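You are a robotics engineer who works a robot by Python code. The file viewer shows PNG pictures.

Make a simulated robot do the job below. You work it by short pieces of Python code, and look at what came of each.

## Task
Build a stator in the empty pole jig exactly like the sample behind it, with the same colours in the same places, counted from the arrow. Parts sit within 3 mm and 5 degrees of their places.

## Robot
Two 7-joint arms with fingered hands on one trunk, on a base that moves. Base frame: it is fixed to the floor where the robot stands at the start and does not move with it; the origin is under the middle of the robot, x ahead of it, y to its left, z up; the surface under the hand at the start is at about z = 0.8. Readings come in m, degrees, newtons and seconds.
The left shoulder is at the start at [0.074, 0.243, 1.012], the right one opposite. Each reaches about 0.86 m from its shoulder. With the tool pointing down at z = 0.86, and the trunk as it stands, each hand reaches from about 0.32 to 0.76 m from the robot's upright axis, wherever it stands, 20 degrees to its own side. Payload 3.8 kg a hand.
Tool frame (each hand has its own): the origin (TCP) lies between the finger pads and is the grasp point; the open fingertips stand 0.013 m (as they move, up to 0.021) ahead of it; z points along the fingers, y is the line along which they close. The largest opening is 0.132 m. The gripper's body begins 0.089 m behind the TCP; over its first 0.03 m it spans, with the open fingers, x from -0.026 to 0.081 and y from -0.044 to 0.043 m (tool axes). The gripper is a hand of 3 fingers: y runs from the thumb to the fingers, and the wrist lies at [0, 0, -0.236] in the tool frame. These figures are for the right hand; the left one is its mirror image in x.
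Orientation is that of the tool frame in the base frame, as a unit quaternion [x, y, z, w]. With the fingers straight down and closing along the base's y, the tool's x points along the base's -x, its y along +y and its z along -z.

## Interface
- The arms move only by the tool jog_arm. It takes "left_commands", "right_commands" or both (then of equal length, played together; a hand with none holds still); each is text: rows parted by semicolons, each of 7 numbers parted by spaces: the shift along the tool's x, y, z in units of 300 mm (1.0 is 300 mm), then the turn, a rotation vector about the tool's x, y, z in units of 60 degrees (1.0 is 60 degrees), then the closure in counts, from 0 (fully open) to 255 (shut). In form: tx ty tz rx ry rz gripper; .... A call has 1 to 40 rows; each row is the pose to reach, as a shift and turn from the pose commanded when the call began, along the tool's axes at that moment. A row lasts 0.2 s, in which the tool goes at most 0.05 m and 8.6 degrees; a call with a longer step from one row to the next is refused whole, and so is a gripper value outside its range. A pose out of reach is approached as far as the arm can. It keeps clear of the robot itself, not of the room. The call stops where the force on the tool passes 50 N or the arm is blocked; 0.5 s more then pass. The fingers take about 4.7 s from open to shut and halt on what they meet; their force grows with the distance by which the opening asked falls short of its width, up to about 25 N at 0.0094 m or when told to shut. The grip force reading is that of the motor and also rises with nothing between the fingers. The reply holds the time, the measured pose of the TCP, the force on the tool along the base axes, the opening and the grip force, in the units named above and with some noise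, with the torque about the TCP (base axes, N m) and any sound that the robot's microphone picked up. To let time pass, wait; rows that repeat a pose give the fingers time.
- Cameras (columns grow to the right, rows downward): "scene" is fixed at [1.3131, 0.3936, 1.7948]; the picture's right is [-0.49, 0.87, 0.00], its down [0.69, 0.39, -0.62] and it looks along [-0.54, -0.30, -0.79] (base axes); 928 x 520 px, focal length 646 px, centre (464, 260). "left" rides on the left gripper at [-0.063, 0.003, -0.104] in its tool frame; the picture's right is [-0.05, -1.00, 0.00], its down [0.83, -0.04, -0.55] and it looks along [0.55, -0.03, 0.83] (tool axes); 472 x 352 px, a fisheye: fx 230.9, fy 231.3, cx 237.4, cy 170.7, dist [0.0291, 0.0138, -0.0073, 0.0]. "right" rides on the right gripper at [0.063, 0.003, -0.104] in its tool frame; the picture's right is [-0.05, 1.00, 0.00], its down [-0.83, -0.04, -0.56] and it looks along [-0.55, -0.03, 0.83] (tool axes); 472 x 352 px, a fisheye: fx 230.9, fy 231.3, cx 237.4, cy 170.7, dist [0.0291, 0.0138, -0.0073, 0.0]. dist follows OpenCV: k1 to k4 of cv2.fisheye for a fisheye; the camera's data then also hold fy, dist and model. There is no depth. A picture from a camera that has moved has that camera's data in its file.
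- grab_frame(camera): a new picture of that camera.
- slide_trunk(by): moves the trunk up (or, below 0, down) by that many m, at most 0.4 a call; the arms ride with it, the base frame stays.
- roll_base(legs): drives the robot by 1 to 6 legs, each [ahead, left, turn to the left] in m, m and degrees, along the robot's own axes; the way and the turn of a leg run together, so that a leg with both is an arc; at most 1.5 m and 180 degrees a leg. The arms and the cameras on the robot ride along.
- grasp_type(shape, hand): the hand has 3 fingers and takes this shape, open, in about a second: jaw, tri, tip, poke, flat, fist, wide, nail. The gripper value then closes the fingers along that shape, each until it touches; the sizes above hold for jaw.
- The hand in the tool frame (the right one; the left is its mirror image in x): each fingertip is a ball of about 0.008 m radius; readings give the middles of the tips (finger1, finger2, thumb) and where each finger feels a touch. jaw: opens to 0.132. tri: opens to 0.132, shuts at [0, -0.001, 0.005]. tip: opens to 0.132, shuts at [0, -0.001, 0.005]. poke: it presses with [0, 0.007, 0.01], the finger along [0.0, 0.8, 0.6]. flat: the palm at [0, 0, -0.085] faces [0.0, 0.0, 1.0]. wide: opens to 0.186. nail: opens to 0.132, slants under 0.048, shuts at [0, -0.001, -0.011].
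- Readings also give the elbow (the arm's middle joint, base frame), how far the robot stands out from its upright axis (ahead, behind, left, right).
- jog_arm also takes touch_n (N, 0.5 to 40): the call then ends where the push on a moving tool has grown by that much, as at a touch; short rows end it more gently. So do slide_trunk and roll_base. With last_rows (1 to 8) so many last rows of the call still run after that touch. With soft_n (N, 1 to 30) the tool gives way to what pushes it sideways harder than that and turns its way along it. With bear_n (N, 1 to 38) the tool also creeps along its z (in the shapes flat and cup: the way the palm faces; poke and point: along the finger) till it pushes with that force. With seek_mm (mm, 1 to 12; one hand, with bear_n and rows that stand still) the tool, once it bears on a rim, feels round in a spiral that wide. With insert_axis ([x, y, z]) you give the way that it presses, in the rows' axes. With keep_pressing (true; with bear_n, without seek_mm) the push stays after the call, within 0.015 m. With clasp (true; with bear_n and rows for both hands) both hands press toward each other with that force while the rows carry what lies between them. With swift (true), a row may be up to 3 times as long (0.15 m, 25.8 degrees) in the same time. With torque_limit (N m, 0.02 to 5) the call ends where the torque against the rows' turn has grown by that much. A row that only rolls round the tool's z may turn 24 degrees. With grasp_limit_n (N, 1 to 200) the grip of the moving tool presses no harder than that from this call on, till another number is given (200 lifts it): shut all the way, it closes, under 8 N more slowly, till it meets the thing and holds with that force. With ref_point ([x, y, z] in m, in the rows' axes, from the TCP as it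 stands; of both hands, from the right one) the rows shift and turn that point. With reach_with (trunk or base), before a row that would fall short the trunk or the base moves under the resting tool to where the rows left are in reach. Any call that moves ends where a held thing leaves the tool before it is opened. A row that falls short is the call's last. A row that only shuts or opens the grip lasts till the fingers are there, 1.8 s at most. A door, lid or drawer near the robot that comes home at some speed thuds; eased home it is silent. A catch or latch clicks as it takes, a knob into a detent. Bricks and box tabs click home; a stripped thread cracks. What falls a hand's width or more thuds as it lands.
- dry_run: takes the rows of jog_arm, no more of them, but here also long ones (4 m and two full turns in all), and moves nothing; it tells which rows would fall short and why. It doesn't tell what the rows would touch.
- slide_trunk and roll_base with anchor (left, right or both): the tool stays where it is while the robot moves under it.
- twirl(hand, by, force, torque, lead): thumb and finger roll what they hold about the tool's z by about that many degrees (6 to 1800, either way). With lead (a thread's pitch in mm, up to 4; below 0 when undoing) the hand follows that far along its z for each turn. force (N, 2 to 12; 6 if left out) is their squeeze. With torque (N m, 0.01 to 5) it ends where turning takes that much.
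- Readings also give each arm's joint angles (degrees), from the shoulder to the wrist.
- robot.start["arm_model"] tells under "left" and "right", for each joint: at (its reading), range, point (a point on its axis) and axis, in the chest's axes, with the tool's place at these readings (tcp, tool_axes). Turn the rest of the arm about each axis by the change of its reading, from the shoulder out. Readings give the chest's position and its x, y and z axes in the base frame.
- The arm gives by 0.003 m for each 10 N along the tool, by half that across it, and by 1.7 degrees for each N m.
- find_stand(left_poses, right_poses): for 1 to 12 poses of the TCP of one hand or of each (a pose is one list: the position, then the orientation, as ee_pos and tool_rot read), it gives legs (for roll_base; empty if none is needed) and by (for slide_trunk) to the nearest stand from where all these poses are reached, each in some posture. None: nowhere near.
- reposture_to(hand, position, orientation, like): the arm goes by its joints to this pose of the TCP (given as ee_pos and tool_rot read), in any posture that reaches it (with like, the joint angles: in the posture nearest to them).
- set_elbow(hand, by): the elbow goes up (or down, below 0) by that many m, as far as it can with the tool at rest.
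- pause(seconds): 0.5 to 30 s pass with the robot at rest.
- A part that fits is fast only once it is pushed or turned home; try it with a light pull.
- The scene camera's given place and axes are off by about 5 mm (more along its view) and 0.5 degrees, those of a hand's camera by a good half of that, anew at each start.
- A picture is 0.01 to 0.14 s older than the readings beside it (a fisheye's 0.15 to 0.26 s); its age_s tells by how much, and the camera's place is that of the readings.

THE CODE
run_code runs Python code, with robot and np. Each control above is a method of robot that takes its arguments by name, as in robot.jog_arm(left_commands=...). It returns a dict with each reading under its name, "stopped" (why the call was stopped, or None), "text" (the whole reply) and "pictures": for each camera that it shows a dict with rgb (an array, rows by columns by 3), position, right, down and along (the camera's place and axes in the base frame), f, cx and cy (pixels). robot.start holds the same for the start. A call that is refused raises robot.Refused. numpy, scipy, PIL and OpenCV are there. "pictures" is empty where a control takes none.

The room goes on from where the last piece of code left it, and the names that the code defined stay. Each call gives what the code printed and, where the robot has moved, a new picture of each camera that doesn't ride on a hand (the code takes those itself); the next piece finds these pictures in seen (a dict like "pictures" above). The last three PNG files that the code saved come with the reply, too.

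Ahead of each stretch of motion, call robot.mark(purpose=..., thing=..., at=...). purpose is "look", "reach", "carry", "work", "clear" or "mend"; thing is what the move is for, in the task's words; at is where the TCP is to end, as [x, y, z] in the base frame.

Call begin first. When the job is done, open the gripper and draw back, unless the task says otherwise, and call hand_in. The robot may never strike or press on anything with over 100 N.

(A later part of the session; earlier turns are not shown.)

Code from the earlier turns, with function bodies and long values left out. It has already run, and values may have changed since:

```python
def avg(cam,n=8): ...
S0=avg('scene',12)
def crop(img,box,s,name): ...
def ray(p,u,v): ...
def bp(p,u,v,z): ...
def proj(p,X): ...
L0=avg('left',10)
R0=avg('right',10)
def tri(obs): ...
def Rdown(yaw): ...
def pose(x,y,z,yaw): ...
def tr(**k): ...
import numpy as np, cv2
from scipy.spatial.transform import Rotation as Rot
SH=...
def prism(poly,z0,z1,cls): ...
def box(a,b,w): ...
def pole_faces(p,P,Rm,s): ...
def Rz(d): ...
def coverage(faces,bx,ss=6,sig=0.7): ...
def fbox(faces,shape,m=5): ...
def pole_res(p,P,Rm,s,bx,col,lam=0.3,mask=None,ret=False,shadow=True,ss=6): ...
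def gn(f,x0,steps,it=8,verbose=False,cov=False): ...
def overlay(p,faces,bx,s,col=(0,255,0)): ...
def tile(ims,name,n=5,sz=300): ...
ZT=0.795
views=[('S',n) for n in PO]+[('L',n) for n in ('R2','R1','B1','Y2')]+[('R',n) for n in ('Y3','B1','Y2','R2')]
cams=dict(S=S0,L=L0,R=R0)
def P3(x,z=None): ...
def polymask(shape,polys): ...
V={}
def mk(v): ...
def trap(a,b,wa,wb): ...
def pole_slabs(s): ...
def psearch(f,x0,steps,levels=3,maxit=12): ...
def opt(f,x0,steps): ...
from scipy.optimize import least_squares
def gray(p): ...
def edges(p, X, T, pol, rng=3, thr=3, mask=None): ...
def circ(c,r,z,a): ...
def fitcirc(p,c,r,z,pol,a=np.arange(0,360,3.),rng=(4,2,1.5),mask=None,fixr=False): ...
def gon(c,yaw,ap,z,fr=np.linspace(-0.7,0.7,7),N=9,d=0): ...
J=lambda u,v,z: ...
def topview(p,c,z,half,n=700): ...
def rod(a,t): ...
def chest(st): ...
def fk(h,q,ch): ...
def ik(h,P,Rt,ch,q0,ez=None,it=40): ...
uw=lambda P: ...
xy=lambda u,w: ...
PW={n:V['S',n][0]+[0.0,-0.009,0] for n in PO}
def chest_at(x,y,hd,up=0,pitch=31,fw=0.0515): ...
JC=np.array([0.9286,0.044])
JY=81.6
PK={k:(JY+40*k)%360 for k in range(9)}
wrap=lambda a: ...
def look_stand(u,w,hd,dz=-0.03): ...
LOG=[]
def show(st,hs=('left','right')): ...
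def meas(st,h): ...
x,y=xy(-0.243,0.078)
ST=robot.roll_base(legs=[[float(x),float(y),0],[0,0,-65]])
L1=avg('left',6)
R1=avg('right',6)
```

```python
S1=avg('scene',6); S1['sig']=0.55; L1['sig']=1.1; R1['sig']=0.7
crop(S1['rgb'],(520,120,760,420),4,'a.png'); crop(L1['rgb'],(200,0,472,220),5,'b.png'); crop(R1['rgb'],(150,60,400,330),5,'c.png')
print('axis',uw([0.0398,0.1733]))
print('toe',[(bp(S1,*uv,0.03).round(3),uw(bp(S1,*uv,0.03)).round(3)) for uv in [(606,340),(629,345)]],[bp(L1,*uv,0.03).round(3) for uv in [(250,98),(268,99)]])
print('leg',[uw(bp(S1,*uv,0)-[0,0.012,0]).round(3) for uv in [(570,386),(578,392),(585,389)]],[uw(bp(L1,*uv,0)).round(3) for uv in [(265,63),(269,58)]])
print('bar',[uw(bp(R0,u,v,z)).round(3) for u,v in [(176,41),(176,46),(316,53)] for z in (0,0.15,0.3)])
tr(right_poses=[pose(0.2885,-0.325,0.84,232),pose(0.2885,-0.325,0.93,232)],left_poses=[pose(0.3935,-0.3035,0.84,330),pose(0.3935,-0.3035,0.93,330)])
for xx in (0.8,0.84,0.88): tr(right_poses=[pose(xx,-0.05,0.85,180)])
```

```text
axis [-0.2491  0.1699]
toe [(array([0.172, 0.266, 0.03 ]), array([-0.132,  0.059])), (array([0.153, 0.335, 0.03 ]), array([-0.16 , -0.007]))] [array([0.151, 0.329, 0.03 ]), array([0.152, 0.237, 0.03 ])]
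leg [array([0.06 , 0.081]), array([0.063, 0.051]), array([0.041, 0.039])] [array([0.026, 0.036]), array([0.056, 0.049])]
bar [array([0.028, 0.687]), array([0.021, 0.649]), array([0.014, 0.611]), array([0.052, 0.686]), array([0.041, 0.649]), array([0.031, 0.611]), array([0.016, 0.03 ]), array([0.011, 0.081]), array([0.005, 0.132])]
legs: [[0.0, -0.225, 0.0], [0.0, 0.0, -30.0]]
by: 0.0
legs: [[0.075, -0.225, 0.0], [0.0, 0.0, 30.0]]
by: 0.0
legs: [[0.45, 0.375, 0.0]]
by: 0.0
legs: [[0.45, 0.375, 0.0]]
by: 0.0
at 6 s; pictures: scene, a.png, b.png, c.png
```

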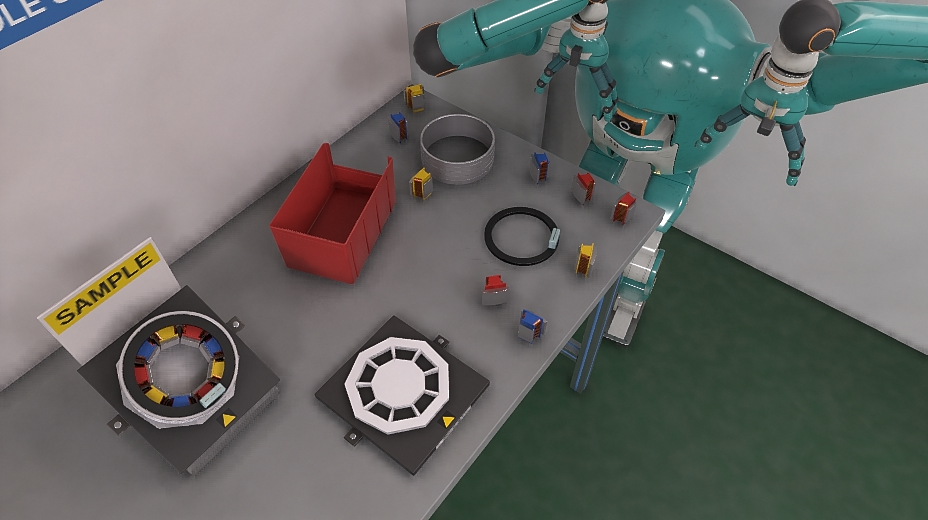

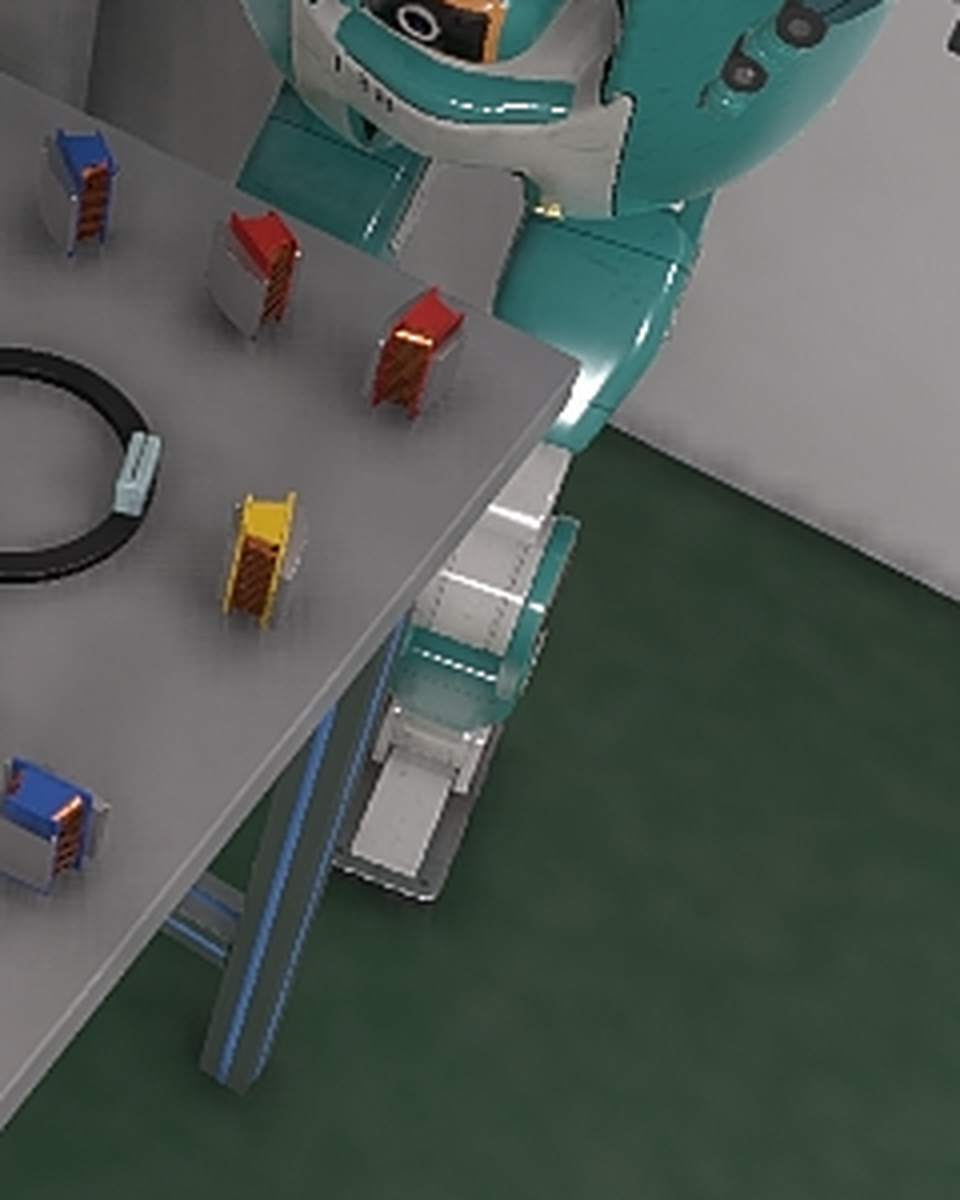

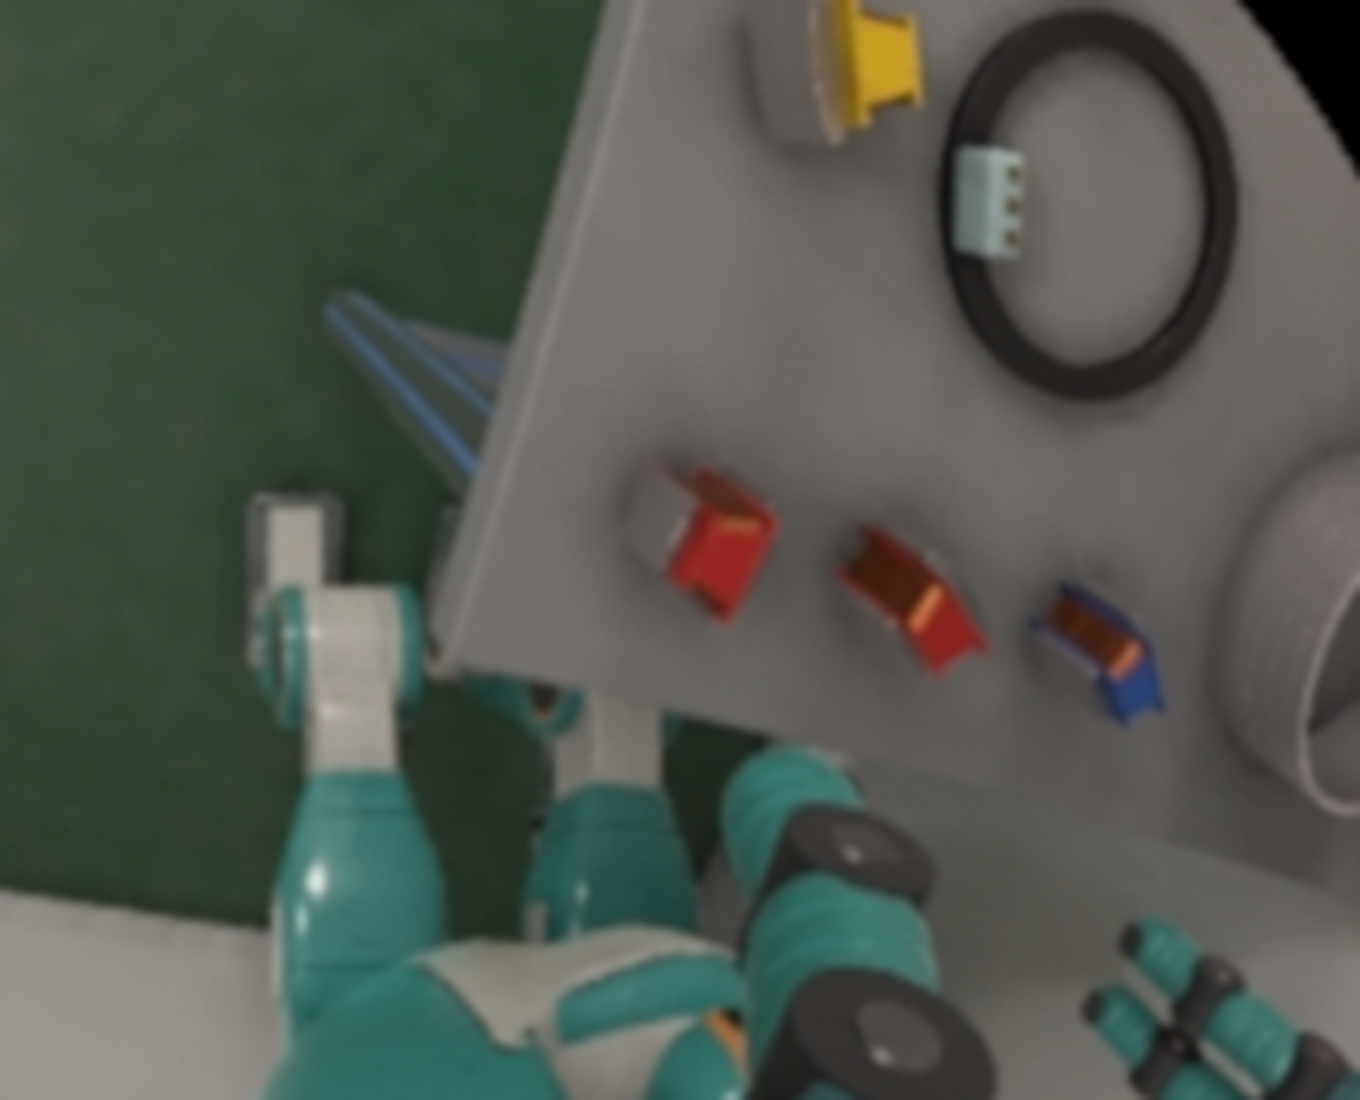

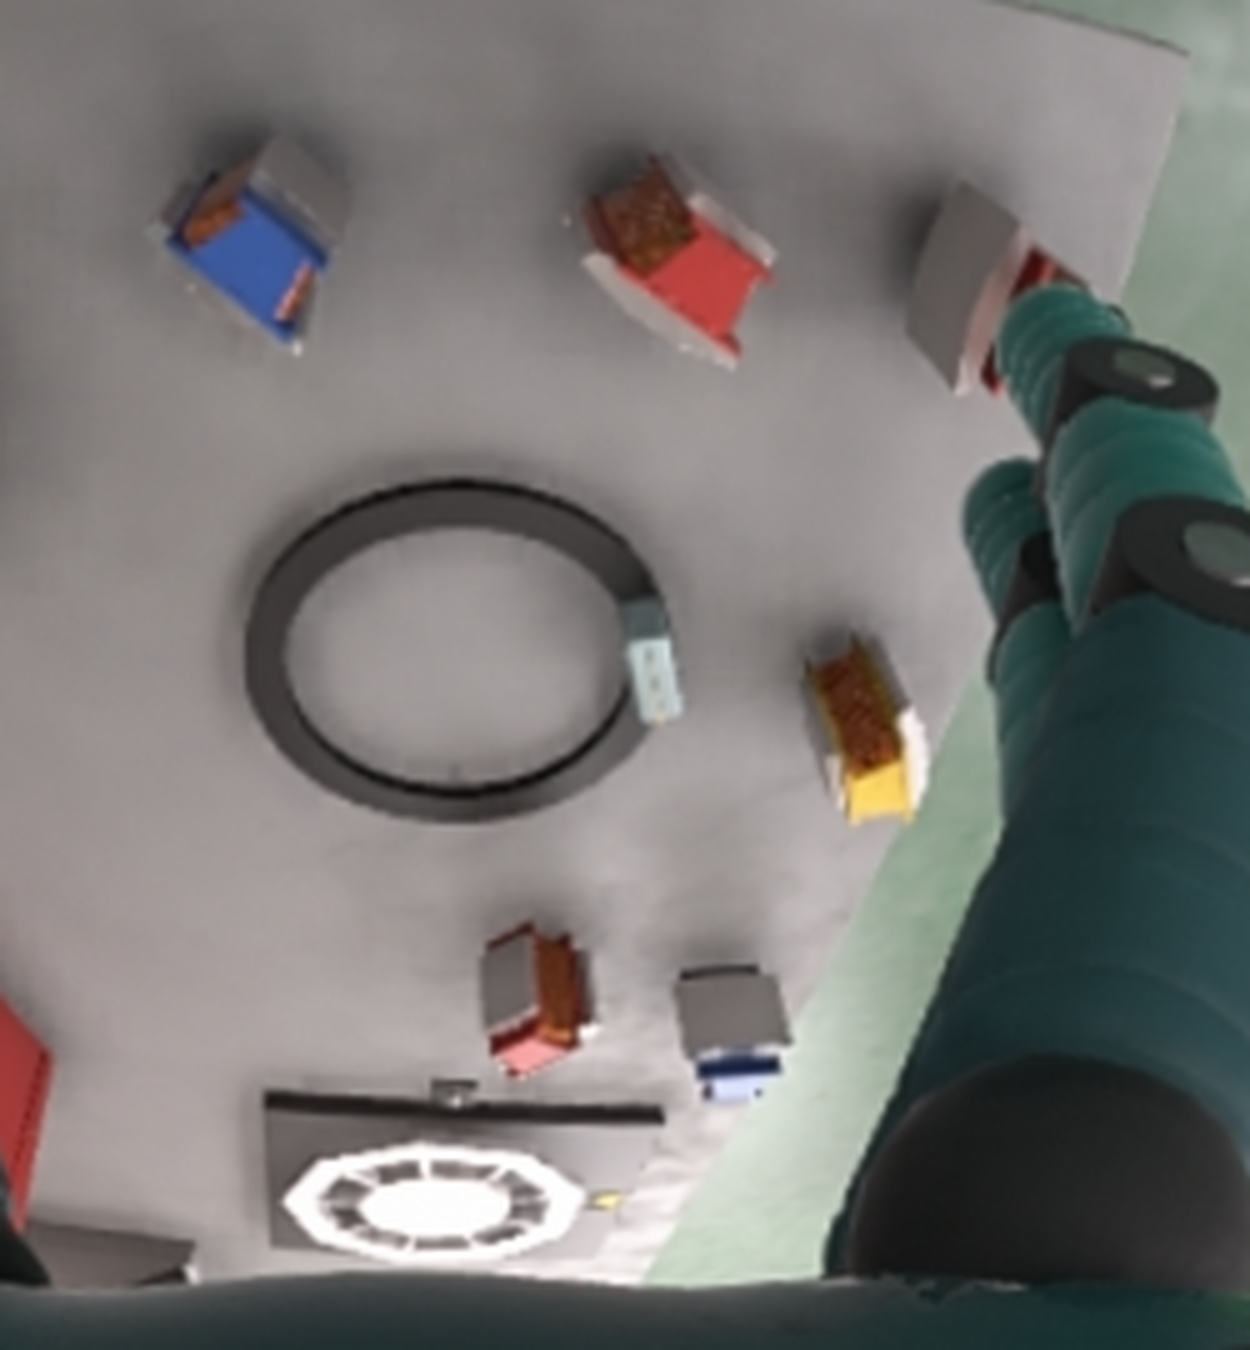

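```python
# finger mask from colour
def handmask(p,d=2):
    I=cv2.GaussianBlur(p['rgb'],(0,0),0.8).astype(float); r,g,b=I[...,0],I[...,1],I[...,2]
    m=((g>r*1.18+2)&(b<g*1.25)).astype(np.uint8)
    m=cv2.morphologyEx(m,cv2.MORPH_OPEN,np.ones((2,2),np.uint8))
    return 1-cv2.dilate(m,cv2.getStructuringElement(cv2.MORPH_ELLIPSE,(2*d+1,2*d+1)))
CAL=dict(scene=np.zeros(6),left=np.zeros(6),right=np.zeros(6))
def cor(p,c=None):
    c=CAL[p['cam']] if c is None else c
    if 'A0' not in p:
        A=np.column_stack([p['right'],p['down'],p['along']]); U,_,Vt=np.linalg.svd(A); p['A0']=U@Vt; p['p0']=p['position'].copy(); gray(p)
    q=dict(p); A=p['A0']@cv2.Rodrigues(np.radians(c[3:]))[0]
    q.update(position=p['p0']+p['A0']@c[:3],right=A[:,0],down=A[:,1],along=A[:,2]); return q
for p,c in ((S0,'scene'),(S1,'scene'),(L0,'left'),(L1,'left'),(R0,'right'),(R1,'right')): p['cam']=c
POBS=[]
REFP=np.array([[0,0,0.045]])
def obs_pole(p,n,mask=None,add=True,x0=None,sig=0.35):
    q=cor(p); x=(PW[n] if x0 is None else x0).copy(); m=handmask(p) if mask is None else mask
    ss=6 if np.linalg.norm(P3(x)-q['position'])>0.25 else 4
    for k in range(2):
        bx=fbox(pole_faces(q,P3(x),Rz(x[2]),SH),p['rgb'].shape,5)
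        x,e=(gn,opt)[k](lambda x:pole_res(q,P3(x),Rz(x[2]),SH,bx,n[0],mask=m,lam=[30,1][k],ss=ss),x,[5e-4,5e-4,2])
    uv=proj(q,P3(x)+REFP[0])
    if add: POBS.append((p,n,uv,x[2],sig))
    return x,e,[p['rgb'][bx[1]:bx[3],bx[0]:bx[2]],pole_res(q,P3(x),Rz(x[2]),SH,bx,n[0],mask=m,lam=1,ret=True)]
for c,n in views: POBS.append((cams[c],n,proj(cams[c],P3(V[c,n][0])+REFP[0]),V[c,n][0][2],0.3))
ims=[]
for p,ns in ((L1,('R2','R1','B1','Y1')),(R1,('B1','R1','Y1','R3','B2','B3'))):
    for n in ns:
        x,e,im=obs_pole(p,n); ims+=im; print(p['cam'],n,x,round(e))
tile(ims,'a.png',n=8,sz=190)
def BA(verbose=True):
    global ZT
    names=list(PW); cn=['scene','left','right']
    def un(x): return {c:x[6*i:6*i+6] for i,c in enumerate(cn)},x[18],{n:x[19+2*i:21+2*i] for i,n in enumerate(names)}
    sg=np.r_[[.005,.005,.01,.5,.5,.5],[.003,.003,.004,.3,.3,.3]*2]
    def f(x):
        cal,z,P=un(x); cc={}
        r=[x[:18]/sg]
        for p,n,uv,yw,s in POBS:
            if id(p) not in cc: cc[id(p)]=cor(p,cal[p['cam']])
            r.append((proj(cc[id(p)],np.r_[P[n],z+0.045])-uv)/s)
        return np.concatenate(r)
    x0=np.r_[np.concatenate([CAL[c] for c in cn]),ZT,np.concatenate([PW[n][:2] for n in names])]
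    o=least_squares(f,x0,x_scale=np.r_[sg,[1e-3]*19],loss='soft_l1',f_scale=2); cal,z,P=un(o.x); CAL.update(cal); ZT=z
    sd=np.sqrt(np.diag(np.linalg.inv(o.jac.T@o.jac)))
    for n in names: PW[n]=np.r_[P[n],np.median([o_[3] for o_ in POBS if o_[1]==n])]
    if verbose:
        for i,c in enumerate(cn): print(c,CAL[c],sd[6*i:6*i+6])
        print('ZT',z,sd[18],'rms',np.sqrt(np.mean(o.fun[18:]**2)))
        for i,n in enumerate(names): print(n,PW[n],sd[19+2*i:21+2*i])
BA()
print('wall',[uw(bp(cor(R1),*uv,0)).round(3) for uv in [(134.5,2),(134.8,35)]],[uw(bp(cor(R0),*uv,0)).round(3) for uv in [(172,2),(170.6,38)]])
print('corner',bp(cor(S0),665,210,ZT),bp(cor(R1),150+1188/5,60+52/5,ZT),bp(cor(L0),195,106.5,ZT))
print('panel',[uw(bp(cor(R0),*uv,ZT)).round(3) for uv in [(51,58),(62,122),(83,187)]])
```

```text
left R2 [  0.3741   0.2352 258.5816] 10
left R1 [  0.3592   0.1413 323.7909] 12
left B1 [  0.3503   0.0353 314.1723] 13
left Y1 [  0.5353   0.2143 105.9911] 22
right B1 [  0.352    0.0328 313.0787] 24
right R1 [  0.3618   0.14   322.6266] 26
right Y1 [  0.54     0.2148 105.8122] 45
right R3 [ 0.6881  0.0979 41.2776] 79
right B2 [  0.729    0.1906 179.086 ] 77
right B3 [  0.3926  -0.3045 329.7597] 202
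scene [ 0.0045 -0.0024 -0.0016  0.0222 -0.4002 -0.6997] [0.004  0.0038 0.004  0.1566 0.1587 0.1238]
left [-0.0003 -0.0014 -0.002  -0.2935  0.2194 -0.2725] [0.0022 0.0024 0.0027 0.227  0.1988 0.134 ]
right [-0.0015 -0.0008  0.0008 -0.0198  0.3058 -0.4772] [0.0022 0.0025 0.0025 0.1396 0.132  0.1016]
ZT 0.7953676199879608 0.002688746881679687 rms 0.5223259440812756
B1 [  0.3524   0.0324 313.8415] [0.0024 0.0022]
R1 [  0.3608   0.1393 323.1051] [0.0024 0.0022]
R2 [  0.3755   0.2341 257.7586] [0.0024 0.0022]
Y1 [  0.5371   0.2149 105.8122] [0.0024 0.0022]
R3 [ 0.6857  0.1    39.5886] [0.0025 0.0023]
B2 [  0.7254   0.193  177.7628] [0.0026 0.0023]
Y3 [  0.2905  -0.3255 231.9562] [0.0025 0.0025]
B3 [  0.3955  -0.3026 329.6902] [0.0025 0.0027]
Y2 [  0.524   -0.1579 262.4473] [0.0025 0.0023]
wall [array([-0.147,  0.72 ]), array([0.013, 0.716])] [array([-0.153,  0.715]), array([0.017, 0.714])]
corner [0.3048 0.3021 0.7954] [0.3049 0.302  0.7954] [0.3076 0.3031 0.7954]
panel [array([0.005, 0.699]), array([0.116, 0.7  ]), array([0.258, 0.693])]
at 6 s; pictures: a.png
```

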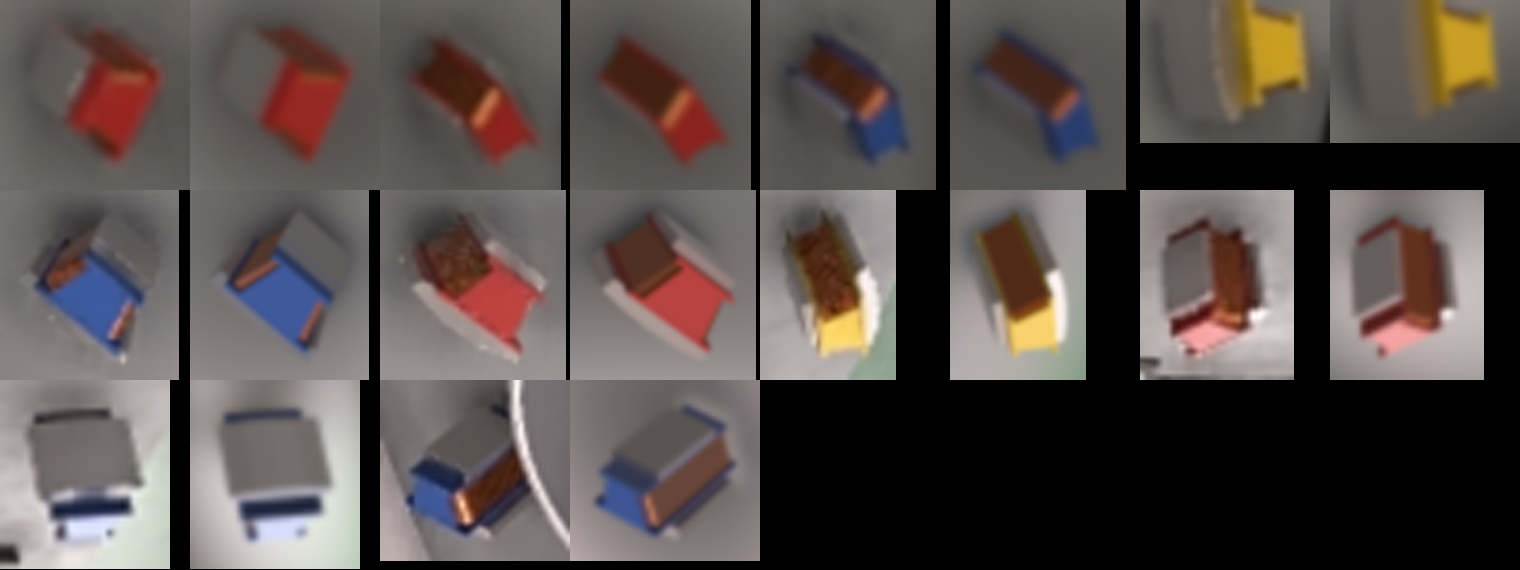

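```python
def avg(cam,n=6):
    fs=[robot.grab_frame(camera=cam)['pictures'][cam] for i in range(n+1)][1:]
    p=dict(fs[-1]); p['rgb']=np.mean([f['rgb'].astype(float) for f in fs],0).round().astype(np.uint8)
    for k in ('position','right','down','along'): p[k]=np.mean([f[k] for f in fs],0)
    p['spread']=np.std([f['position'] for f in fs],0)
    p['cam']=cam; p['sig']=dict(scene=0.55,left=1.1,right=0.7)[cam]; p['st']=ST; return p
def basepose(st):
    c,R=chest(st); hd=np.degrees(np.arctan2(-R[0,1],R[1,1])); return c[:2]-Rz(hd)[:2,0]*0.0515,hd
b,hd=basepose(ST); d=Rz(-hd)[:2,:2]@(xy(-0.282,0.093)-b); print(d)
robot.mark(purpose='reach',thing='far yellow and blue poles',at=[0.289,-0.325,0.844])
ST=robot.roll_base(legs=[[float(d[0]),float(d[1]),0],[0,0,-65.5]])
show(ST); print(basepose(ST),uw(basepose(ST)[0]))
L2=avg('left',6); R2=avg('right',6); print(L2['spread'])
tile([L2['rgb'],R2['rgb']],'a.png',n=2,sz=800)
```

```text
[-0.0214  0.0807]
t 10.6 stopped None base [0.0187, 0.2555, -66.3] chest [0.039, 0.2084, 1.0243]
  left [0.3823, 0.0066, 1.0769] yaw 23.83 tilt [0. 0.] F [-0.4, 0.0, 0.3] T [-0.01, -0.02, 0.0] open 0.1318 grip 0.0 
     q [16.8, 137.2, 49.3, 105.2, -40.2, 99.0, -39.3] elbow uw [0.187 0.003] 1.2402
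  right [0.0454, -0.0479, 1.0072] yaw 23.57 tilt [0. 0.] F [-0.3, 0.2, 1.0] T [-0.01, 0.02, 0.0] open 0.1318 grip 0.0 
     q [123.3, 50.0, -34.4, 130.0, -52.0, 115.2, -150.3] elbow uw [-0.354  0.605] 1.0997
  extra {'stops so far': 1}
(array([0.0184, 0.2556]), np.float64(-66.43426891020569)) [-0.2822  0.0916]
[0. 0. 0.]
at 11 s; pictures: scene, a.png
```

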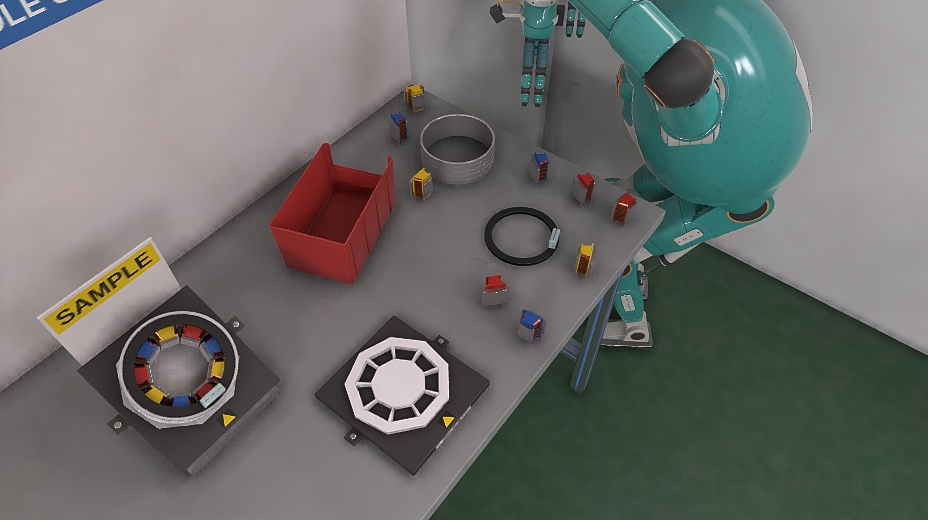

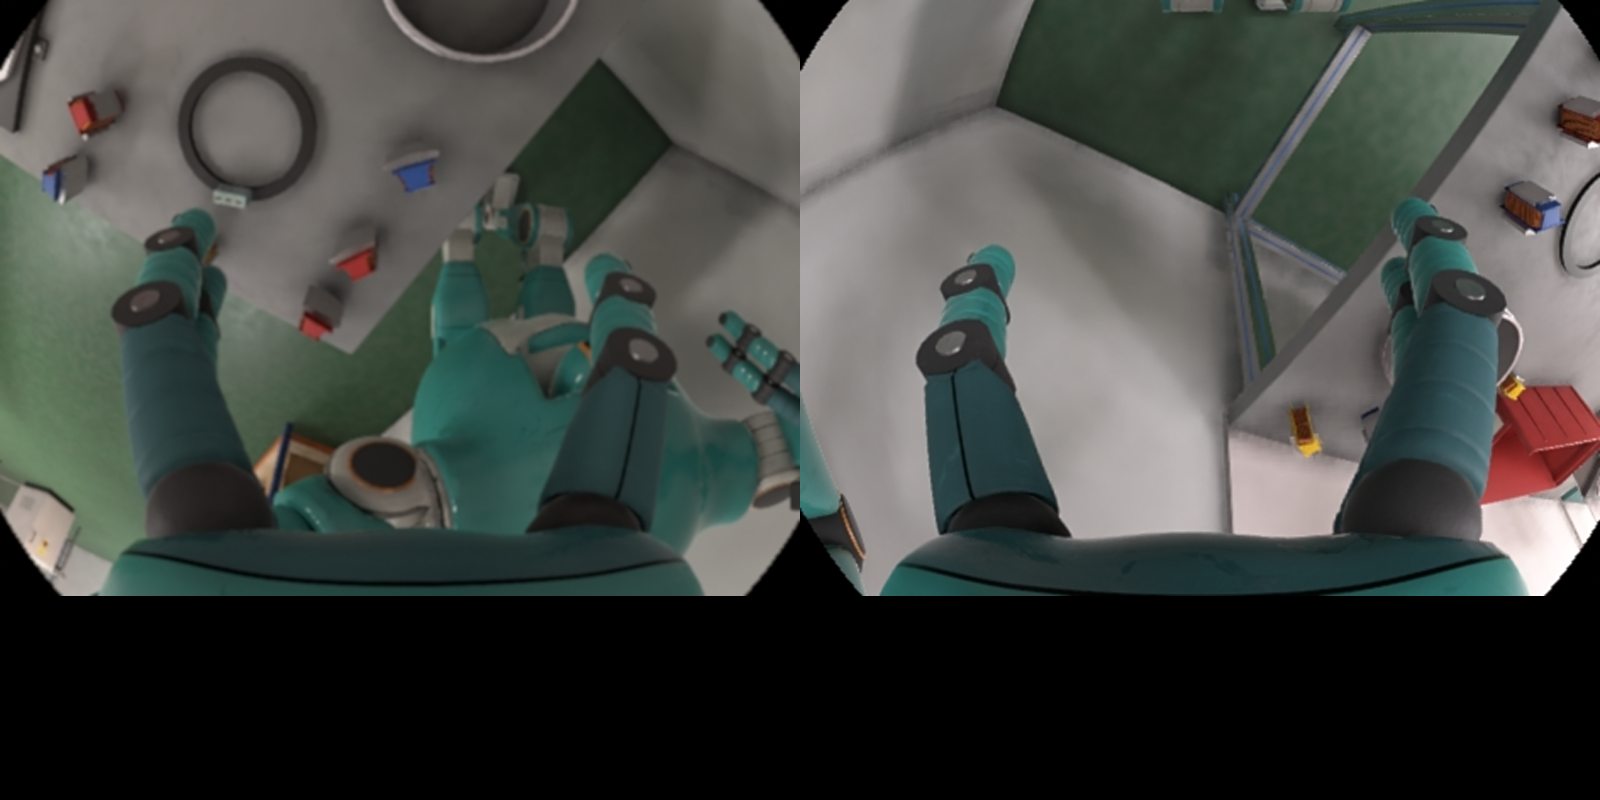

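```python
ims=[]
for p,ns in ((L2,('R2','R1','B1','R3')),(R2,('Y3','B1'))):
    for n in ns:
        x,e,im=obs_pole(p,n); ims+=im; print(p['cam'],n,x,x-PW[n],round(e))
tile(ims,'a.png',n=6,sz=200); BA()
def yawof(R): return np.degrees(np.arctan2(R[1,1],R[0,1]))
def path(P0,R0,way,dyaw=None,Rend=None,g0=0,g1=None,n=None,vmax=0.044,wmax=7.8,rad=0.04,turn=(0,1),gw=(0,1),ein=2,eout=3,gmax=10.5):
    """rows of (P,R,grip): rounded polyline, with turn and grip change spread along the way"""
    pts=[np.array(P0,float)]+[np.array(w,float) for w in way]; cur=[pts[0]]
    for i in range(1,len(pts)-1):
        a,b,c=pts[i-1],pts[i],pts[i+1]; la,lc=np.linalg.norm(a-b),np.linalg.norm(c-b); r=rad[i-1] if np.ndim(rad) else rad
        A=b+(a-b)/la*min(r,la/2); C=b+(c-b)/lc*min(r,lc/2)
        cur+=[(1-t)**2*A+2*t*(1-t)*b+t*t*C for t in np.linspace(0,1,9)]
    cur=np.array(cur+[pts[-1]]); s=np.r_[0,np.cumsum(np.linalg.norm(np.diff(cur,axis=0),axis=1)+1e-9)]
    if Rend is None: Rend=R0
    d=wrap(yawof(Rend)-yawof(R0))
    if dyaw is not None: d+=360*round((dyaw-d)/360)
    rest=cv2.Rodrigues(Rend@(Rz(d)@R0).T)[0].ravel()
    g1=g0 if g1 is None else g1
    N=n or 1
    while True:
        k=np.arange(N); v=np.minimum(1,np.minimum((k+1)/(ein+1),(N-k)/(eout+1))); f=np.cumsum(v)/v.sum()
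        ft=np.clip((f-turn[0])/(turn[1]-turn[0]),0,1); fg=np.clip(((k+1)/N-gw[0])/(gw[1]-gw[0]),0,1)
        if n or (np.diff(np.r_[0,f]).max()*s[-1]<=vmax and np.diff(np.r_[0,ft]).max()*abs(d)<=wmax and np.diff(np.r_[0,fg]).max()*abs(g1-g0)<=gmax): break
        N+=1
    return [(np.array([np.interp(f[i]*s[-1],s,cur[:,j]) for j in range(3)]),cv2.Rodrigues(rest*ft[i])[0]@Rz(d*ft[i])@R0,g0+(g1-g0)*fg[i]) for i in range(N)]
CMD={h:meas(ST,h) for h in ('left','right')}; GR=dict(left=0,right=0)
def rowtext(h,rows):
    P0,R0=CMD[h]; out=[]; prev=np.zeros(3)
    for P,R,g in rows:
        rv=Rot.from_matrix(R0.T@R).as_rotvec(); a=np.linalg.norm(rv)
        if a>1e-6:
            alt=rv/a*(a-2*np.pi)
            if np.linalg.norm(alt-prev)<np.linalg.norm(rv-prev): rv=alt
        prev=rv
        out.append(' '.join('%.5f'%v for v in np.r_[R0.T@(P-P0)/0.3,np.degrees(rv)/60])+' %d'%round(g))
    return '; '.join(out)
def dry(**k): print(robot.dry_run(**{h+'_commands':rowtext(h,r) for h,r in k.items()})['text'])
def go(left=None,right=None,quiet=False,**kw):
    global ST
    rows={h:r for h,r in (('left',left),('right',right)) if r}
    ST=robot.jog_arm(**{h+'_commands':rowtext(h,r) for h,r in rows.items()},**kw); LOG.append(ST)
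    for h,r in rows.items():
        P,R=meas(ST,h); GR[h]=r[-1][2]
        if not quiet: print(h,len(r),'rows; err mm',((P-r[-1][0])*1000).round(1),'deg',np.degrees(Rot.from_matrix(R@r[-1][1].T).as_rotvec()).round(2))
        CMD[h]=(P,R)
    if not quiet or ST['stopped']: show(ST,list(rows))
    return ST
def sim(h,rows,dz=None,step=4):
    q=np.array(ST[h+'_joint angles']); ch=chest(ST)
    for i,(P,R,g) in enumerate(rows):
        q,e,el=ik(h,P,R,ch,q,ez=None if dz is None else P[2]+0.236+dz)
        if i%step==0 or i==len(rows)-1: print(i,q.round(),round(e,4),'tcp',uw(P).round(3),round(P[2],3),'el',uw(el).round(3),round(el[2],3))
def gp(n,z): # grasp point: middle between shoe and yoke
    x=PW[n]; return np.r_[x[:2]+Rz(x[2])[:2,0]*0.002,z]
rr=path(*CMD['right'],[gp('Y3',0.895)],Rend=Rdown(PW['Y3'][2]),dyaw=-150,g0=0,g1=140,gw=(0,0.85),turn=(0,0.93))
dry(right=rr); sim('right',rr)
for z in (0.925,0.90,0.844):
    print(ik('left',gp('B3',z),Rdown(PW['B3'][2]),chest(ST),[120,40,-50,80,-40,100,0],ez=z+0.21))
```

```text
left R2 [  0.3728   0.2403 257.1536] [-0.0027  0.0062 -0.605 ] 35
left R1 [  0.3586   0.145  324.1916] [-0.0021  0.0058  1.0865] 27
left B1 [  0.3509   0.0381 314.2703] [-0.0015  0.0057  0.4288] 9
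left R3 [ 0.6842  0.1074 40.5301] [-0.0015  0.0074  0.9415] 23
right Y3 [  0.2886  -0.3173 232.7165] [-0.0019  0.0082  0.7603] 54
right B1 [  0.3533   0.0388 313.932 ] [0.0009 0.0064 0.0905] 118
scene [ 0.0048  0.0008 -0.0047  0.0113 -0.334  -0.7088] [0.0035 0.0036 0.0038 0.1487 0.1438 0.1201]
left [-0.004  -0.0043 -0.0053 -0.2902  0.1572 -0.1922] [0.001  0.002  0.0025 0.1836 0.1141 0.1018]
right [ 0.0026  0.0017  0.0025 -0.1863  0.3257 -0.4836] [0.0009 0.0017 0.0024 0.1177 0.1265 0.0943]
ZT 0.7964503606173018 0.0029427386618793667 rms 0.6243177279368601
B1 [  0.3562   0.0363 313.932 ] [0.0006 0.0006]
R1 [  0.3645   0.1432 323.5836] [0.0006 0.0006]
R2 [  0.3792   0.2381 257.1536] [0.0006 0.0006]
Y1 [  0.5408   0.2188 105.8122] [0.0009 0.0008]
R3 [ 0.6896  0.1043 40.5301] [0.0013 0.0011]
B2 [  0.7291   0.1969 177.7628] [0.0014 0.0011]
Y3 [  0.2944  -0.3206 232.2212] [0.001  0.0011]
B3 [  0.3994  -0.2978 329.6902] [0.0012 0.0015]
Y2 [  0.5275  -0.1538 262.4473] [0.001 0.001]
every row is in reach
right fingertips at the last pose, as now bent (base frame): [[0.257, -0.389, 0.891], [0.238, -0.374, 0.891], [0.339, -0.264, 0.892]]
0 [ 123.   50.  -35.  129.  -53.  115. -149.] 0.0003 tcp [-0.207  0.392] 1.005 el [-0.357  0.608] 1.1
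4 [ 122.   51.  -44.  121.  -64.  113. -135.] 0.0 tcp [-0.158  0.432] 0.986 el [-0.361  0.61 ] 1.094
8 [ 123.   50.  -53.  110.  -73.  110. -117.] 0.0 tcp [-0.105  0.475] 0.965 el [-0.349  0.607] 1.09
12 [124.  45. -59.  96. -80. 108. -99.] 0.0 tcp [-0.052  0.519] 0.945 el [-0.324  0.601] 1.086
16 [125.  38. -64.  78. -85. 105. -80.] 0.0 tcp [0.001 0.563] 0.924 el [-0.287  0.586] 1.082
20 [127.  28. -68.  53. -89. 102. -65.] 0.0 tcp [0.054 0.607] 0.903 el [-0.234  0.554] 1.079
23 [129.  21. -69.  38. -91. 100. -73.] 0.0 tcp [0.074 0.623] 0.895 el [-0.205  0.529] 1.079
(array([ 136.4745,   43.1782,  -94.908 ,   50.518 ,  -67.5969,   92.9453, -108.6987]), np.float64(3.16335900193031e-07), array([ 0.4341, -0.0026,  1.1348]))
(array([ 130.9264,   43.8458,  -86.7397,   53.1044,  -74.9076,   93.633 , -106.3645]), np.float64(3.0588272049315577e-07), array([ 0.445 , -0.004 ,  1.1098]))
(array([ 119.4435,   43.0367,  -72.3107,   56.6006,  -88.4825,   94.9601, -103.7455]), np.float64(2.121027005373963e-07), array([ 0.4574, -0.0061,  1.0539]))
at 11 s; pictures: scene, a.png
```

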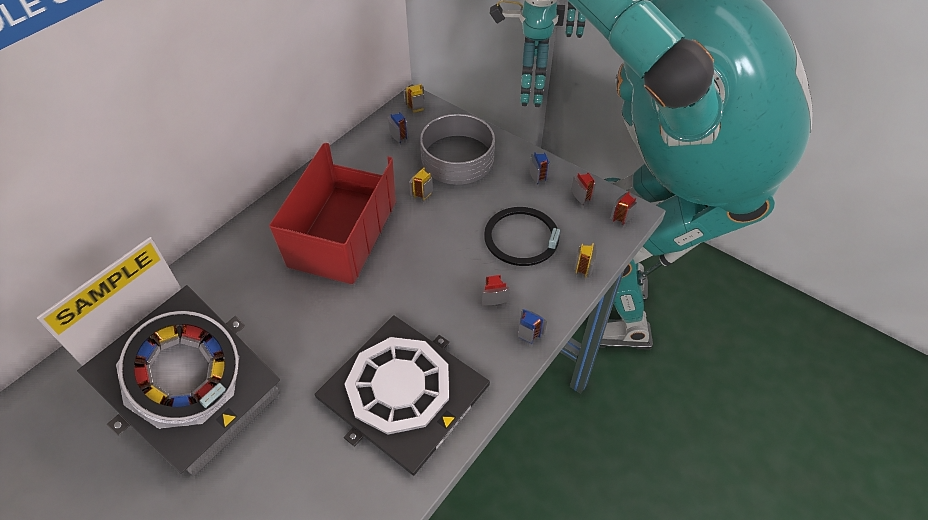

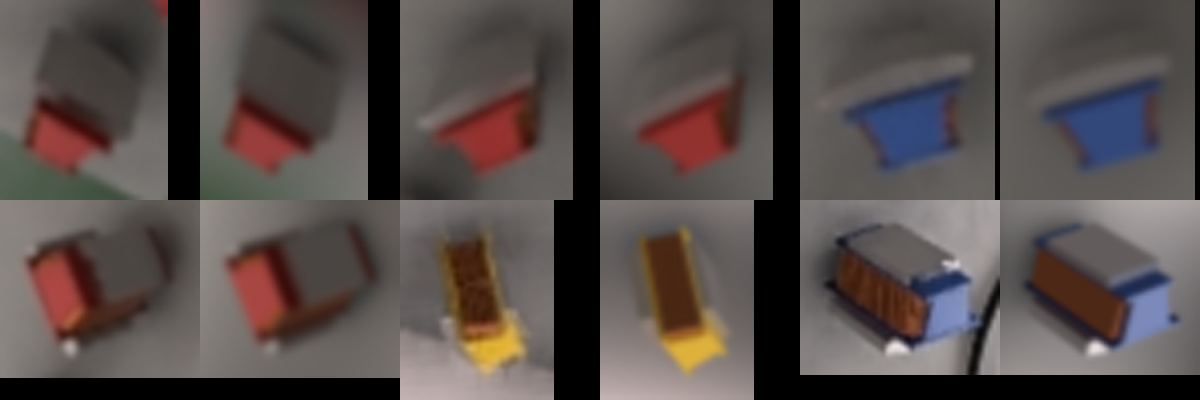

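```python
for p,s in ((S0,0),(S1,0),(L0,0),(R0,0),(L1,1),(R1,1),(L2,2),(R2,2)): p['stand']=s
STAND=2
_avg=avg
def snap(cam,n=4):
    p=_avg(cam,n); p['stand']=0 if cam=='scene' else STAND; return p
tgt=gp('Y3',0.893)+[-0.002,0.002,0]
rr=path(*CMD['right'],[tgt+[-0.02,0.02,0.03],tgt],Rend=Rdown(PW['Y3'][2]),dyaw=-150,g0=0,g1=140,gw=(0,0.8),turn=(0,0.93))
robot.mark(purpose='reach',thing='yellow pole',at=gp('Y3',0.844).tolist())
go(right=rr); print(ST['right_fingertips'])
R3=snap('right')
x,e,im=obs_pole(R3,'Y3'); print(x,x-PW['Y3'],e)
tile([R3['rgb']]+im,'a.png',n=3,sz=600)
```

```text
right 24 rows; err mm [-0.5 -1.9  1.6] deg [0.07 0.22 0.08]
t 15.8 stopped None base [0.0187, 0.2555, -66.4] chest [0.039, 0.2076, 1.0256]
  right [0.2907, -0.3221, 0.8946] yaw 232.30 tilt [-0.22  0.07] F [-0.1, 0.5, 0.0] T [-0.01, 0.01, 0.01] open 0.0593 grip 0.1 
     q [133.0, 23.4, -83.6, 40.0, -76.6, 94.8, -73.2] elbow uw [-0.209  0.532] 1.0998
  extra {"right joints allow a turn about the tool's z of": [250.0, -100.0], 'stops so far': 1}
[[0.0114, 0.0371, 0.0051], [-0.0115, 0.0381, 0.0047], [-0.0005, -0.0392, 0.0041]]
[  0.2935  -0.316  200.1939] [ -0.001    0.0046 -32.0274] 2.6038844925838776
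at 16 s; pictures: scene, a.png
```

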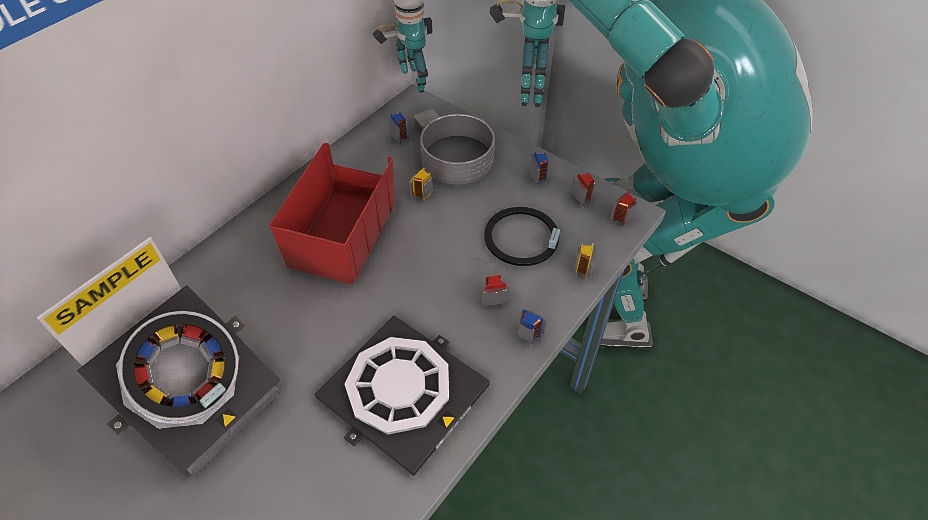

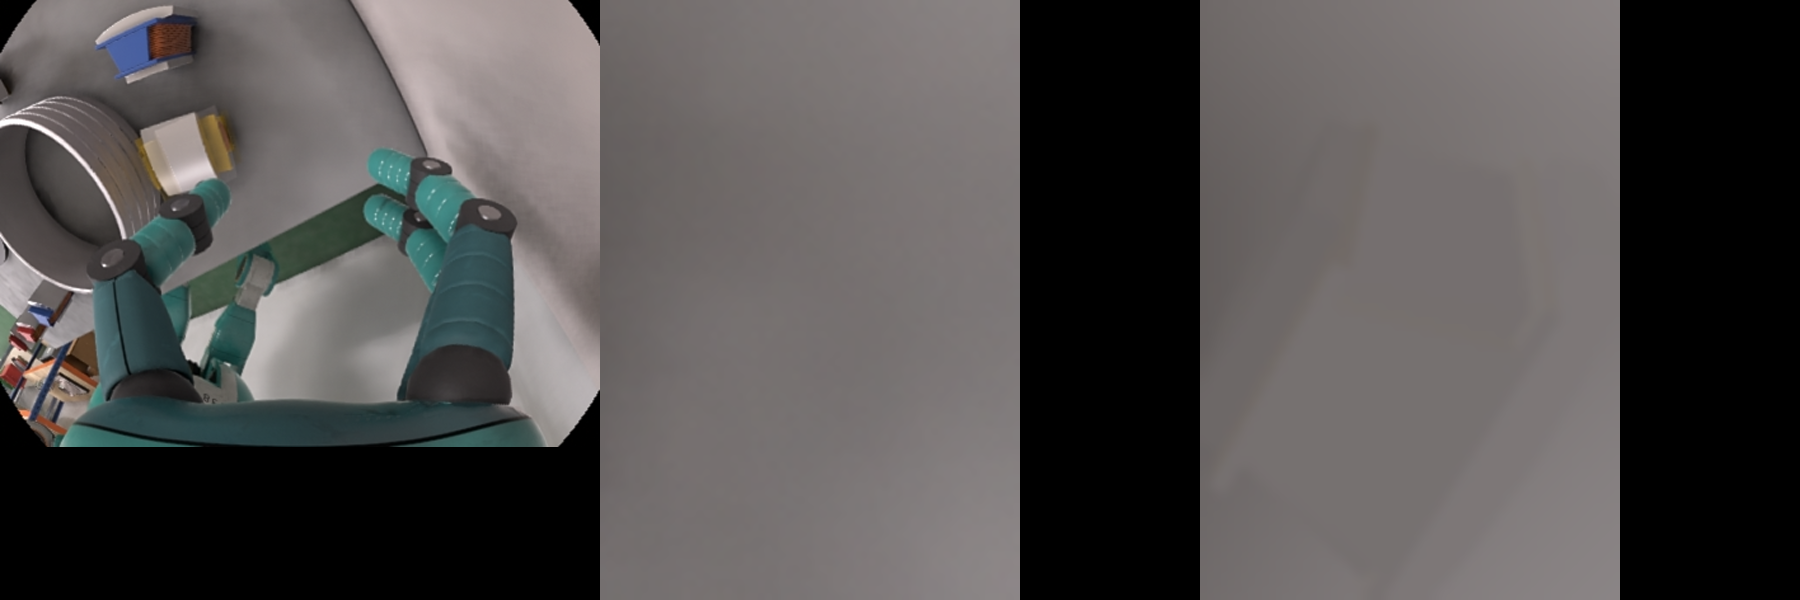

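```python
POBS.pop(); print(ST['text'])
fs=[robot.grab_frame(camera='right')['pictures']['right']['rgb'] for i in range(3)]
print([np.abs(fs[i].astype(float)-fs[0])[70:170,100:200].mean() for i in (1,2)])
R3=snap('right'); S3=snap('scene'); L3=snap('left')
crop(R3['rgb'],(0,0,300,240),5,'a.png'); crop(S3['rgb'],(360,20,510,200),6,'b.png'); crop(L3['rgb'],(0,0,472,352),2,'c.png')
x,e,im=obs_pole(R3,'B3'); print(x,x-PW['B3'],e)
```

```text
clock: 15.8
left_ee_pos: [0.382, 0.0064, 1.0769]
left_tool_rot: [0.548, 0.837, 0.001, 0.0]
left_contact_force: [0.1, 0.6, 0.1]
left_torque: [-0.02, 0.02, 0.03]
left_opening: 0.1318
left_gripper_force: 0.0
left_shape: jaw
left_fingertips: [[-0.0112, 0.0733, 0.0044], [0.0122, 0.0743, 0.0048], [0.0001, -0.0755, 0.005]]
left_joint angles: [16.8, 137.2, 49.3, 105.4, -40.3, 98.9, -39.3]
left_elbow: [0.4952, 0.2755, 1.2406]
right_ee_pos: [0.2907, -0.3221, 0.8946]
right_tool_rot: [0.946, -0.323, -0.002, 0.0]
right_contact_force: [-0.1, 0.5, 0.0]
right_torque: [-0.01, 0.01, 0.01]
right_opening: 0.0593
right_gripper_force: 0.1
right_shape: jaw
right_fingertips: [[0.0114, 0.0371, 0.0051], [-0.0115, 0.0381, 0.0047], [-0.0005, -0.0392, 0.0041]]
right_joint angles: [133.0, 23.4, -83.6, 40.0, -76.6, 94.8, -73.2]
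right_elbow: [0.0263, -0.191, 1.0998]
right joints allow a turn about the tool's z of: [250.0, -100.0]
trunk travel left (down, up): [-0.324, 0.157]
robot x, y, heading: [0.0187, 0.2555, -66.4]
stands out: [0.72, 0.283, 0.524, 0.303]
chest position: [0.039, 0.2076, 1.0256]
chest axes: [[0.3428, -0.7864, -0.5138], [0.9167, 0.3995, 0.0001], [0.2052, -0.471, 0.8579]]
stops so far: 1
[np.float64(3.9955333333333334), np.float64(11.696033333333334)]
[  0.391   -0.299  330.4369] [-0.0085 -0.0012  0.7467] 52.73890381757211
at 16 s; pictures: a.png, b.png, c.png
```

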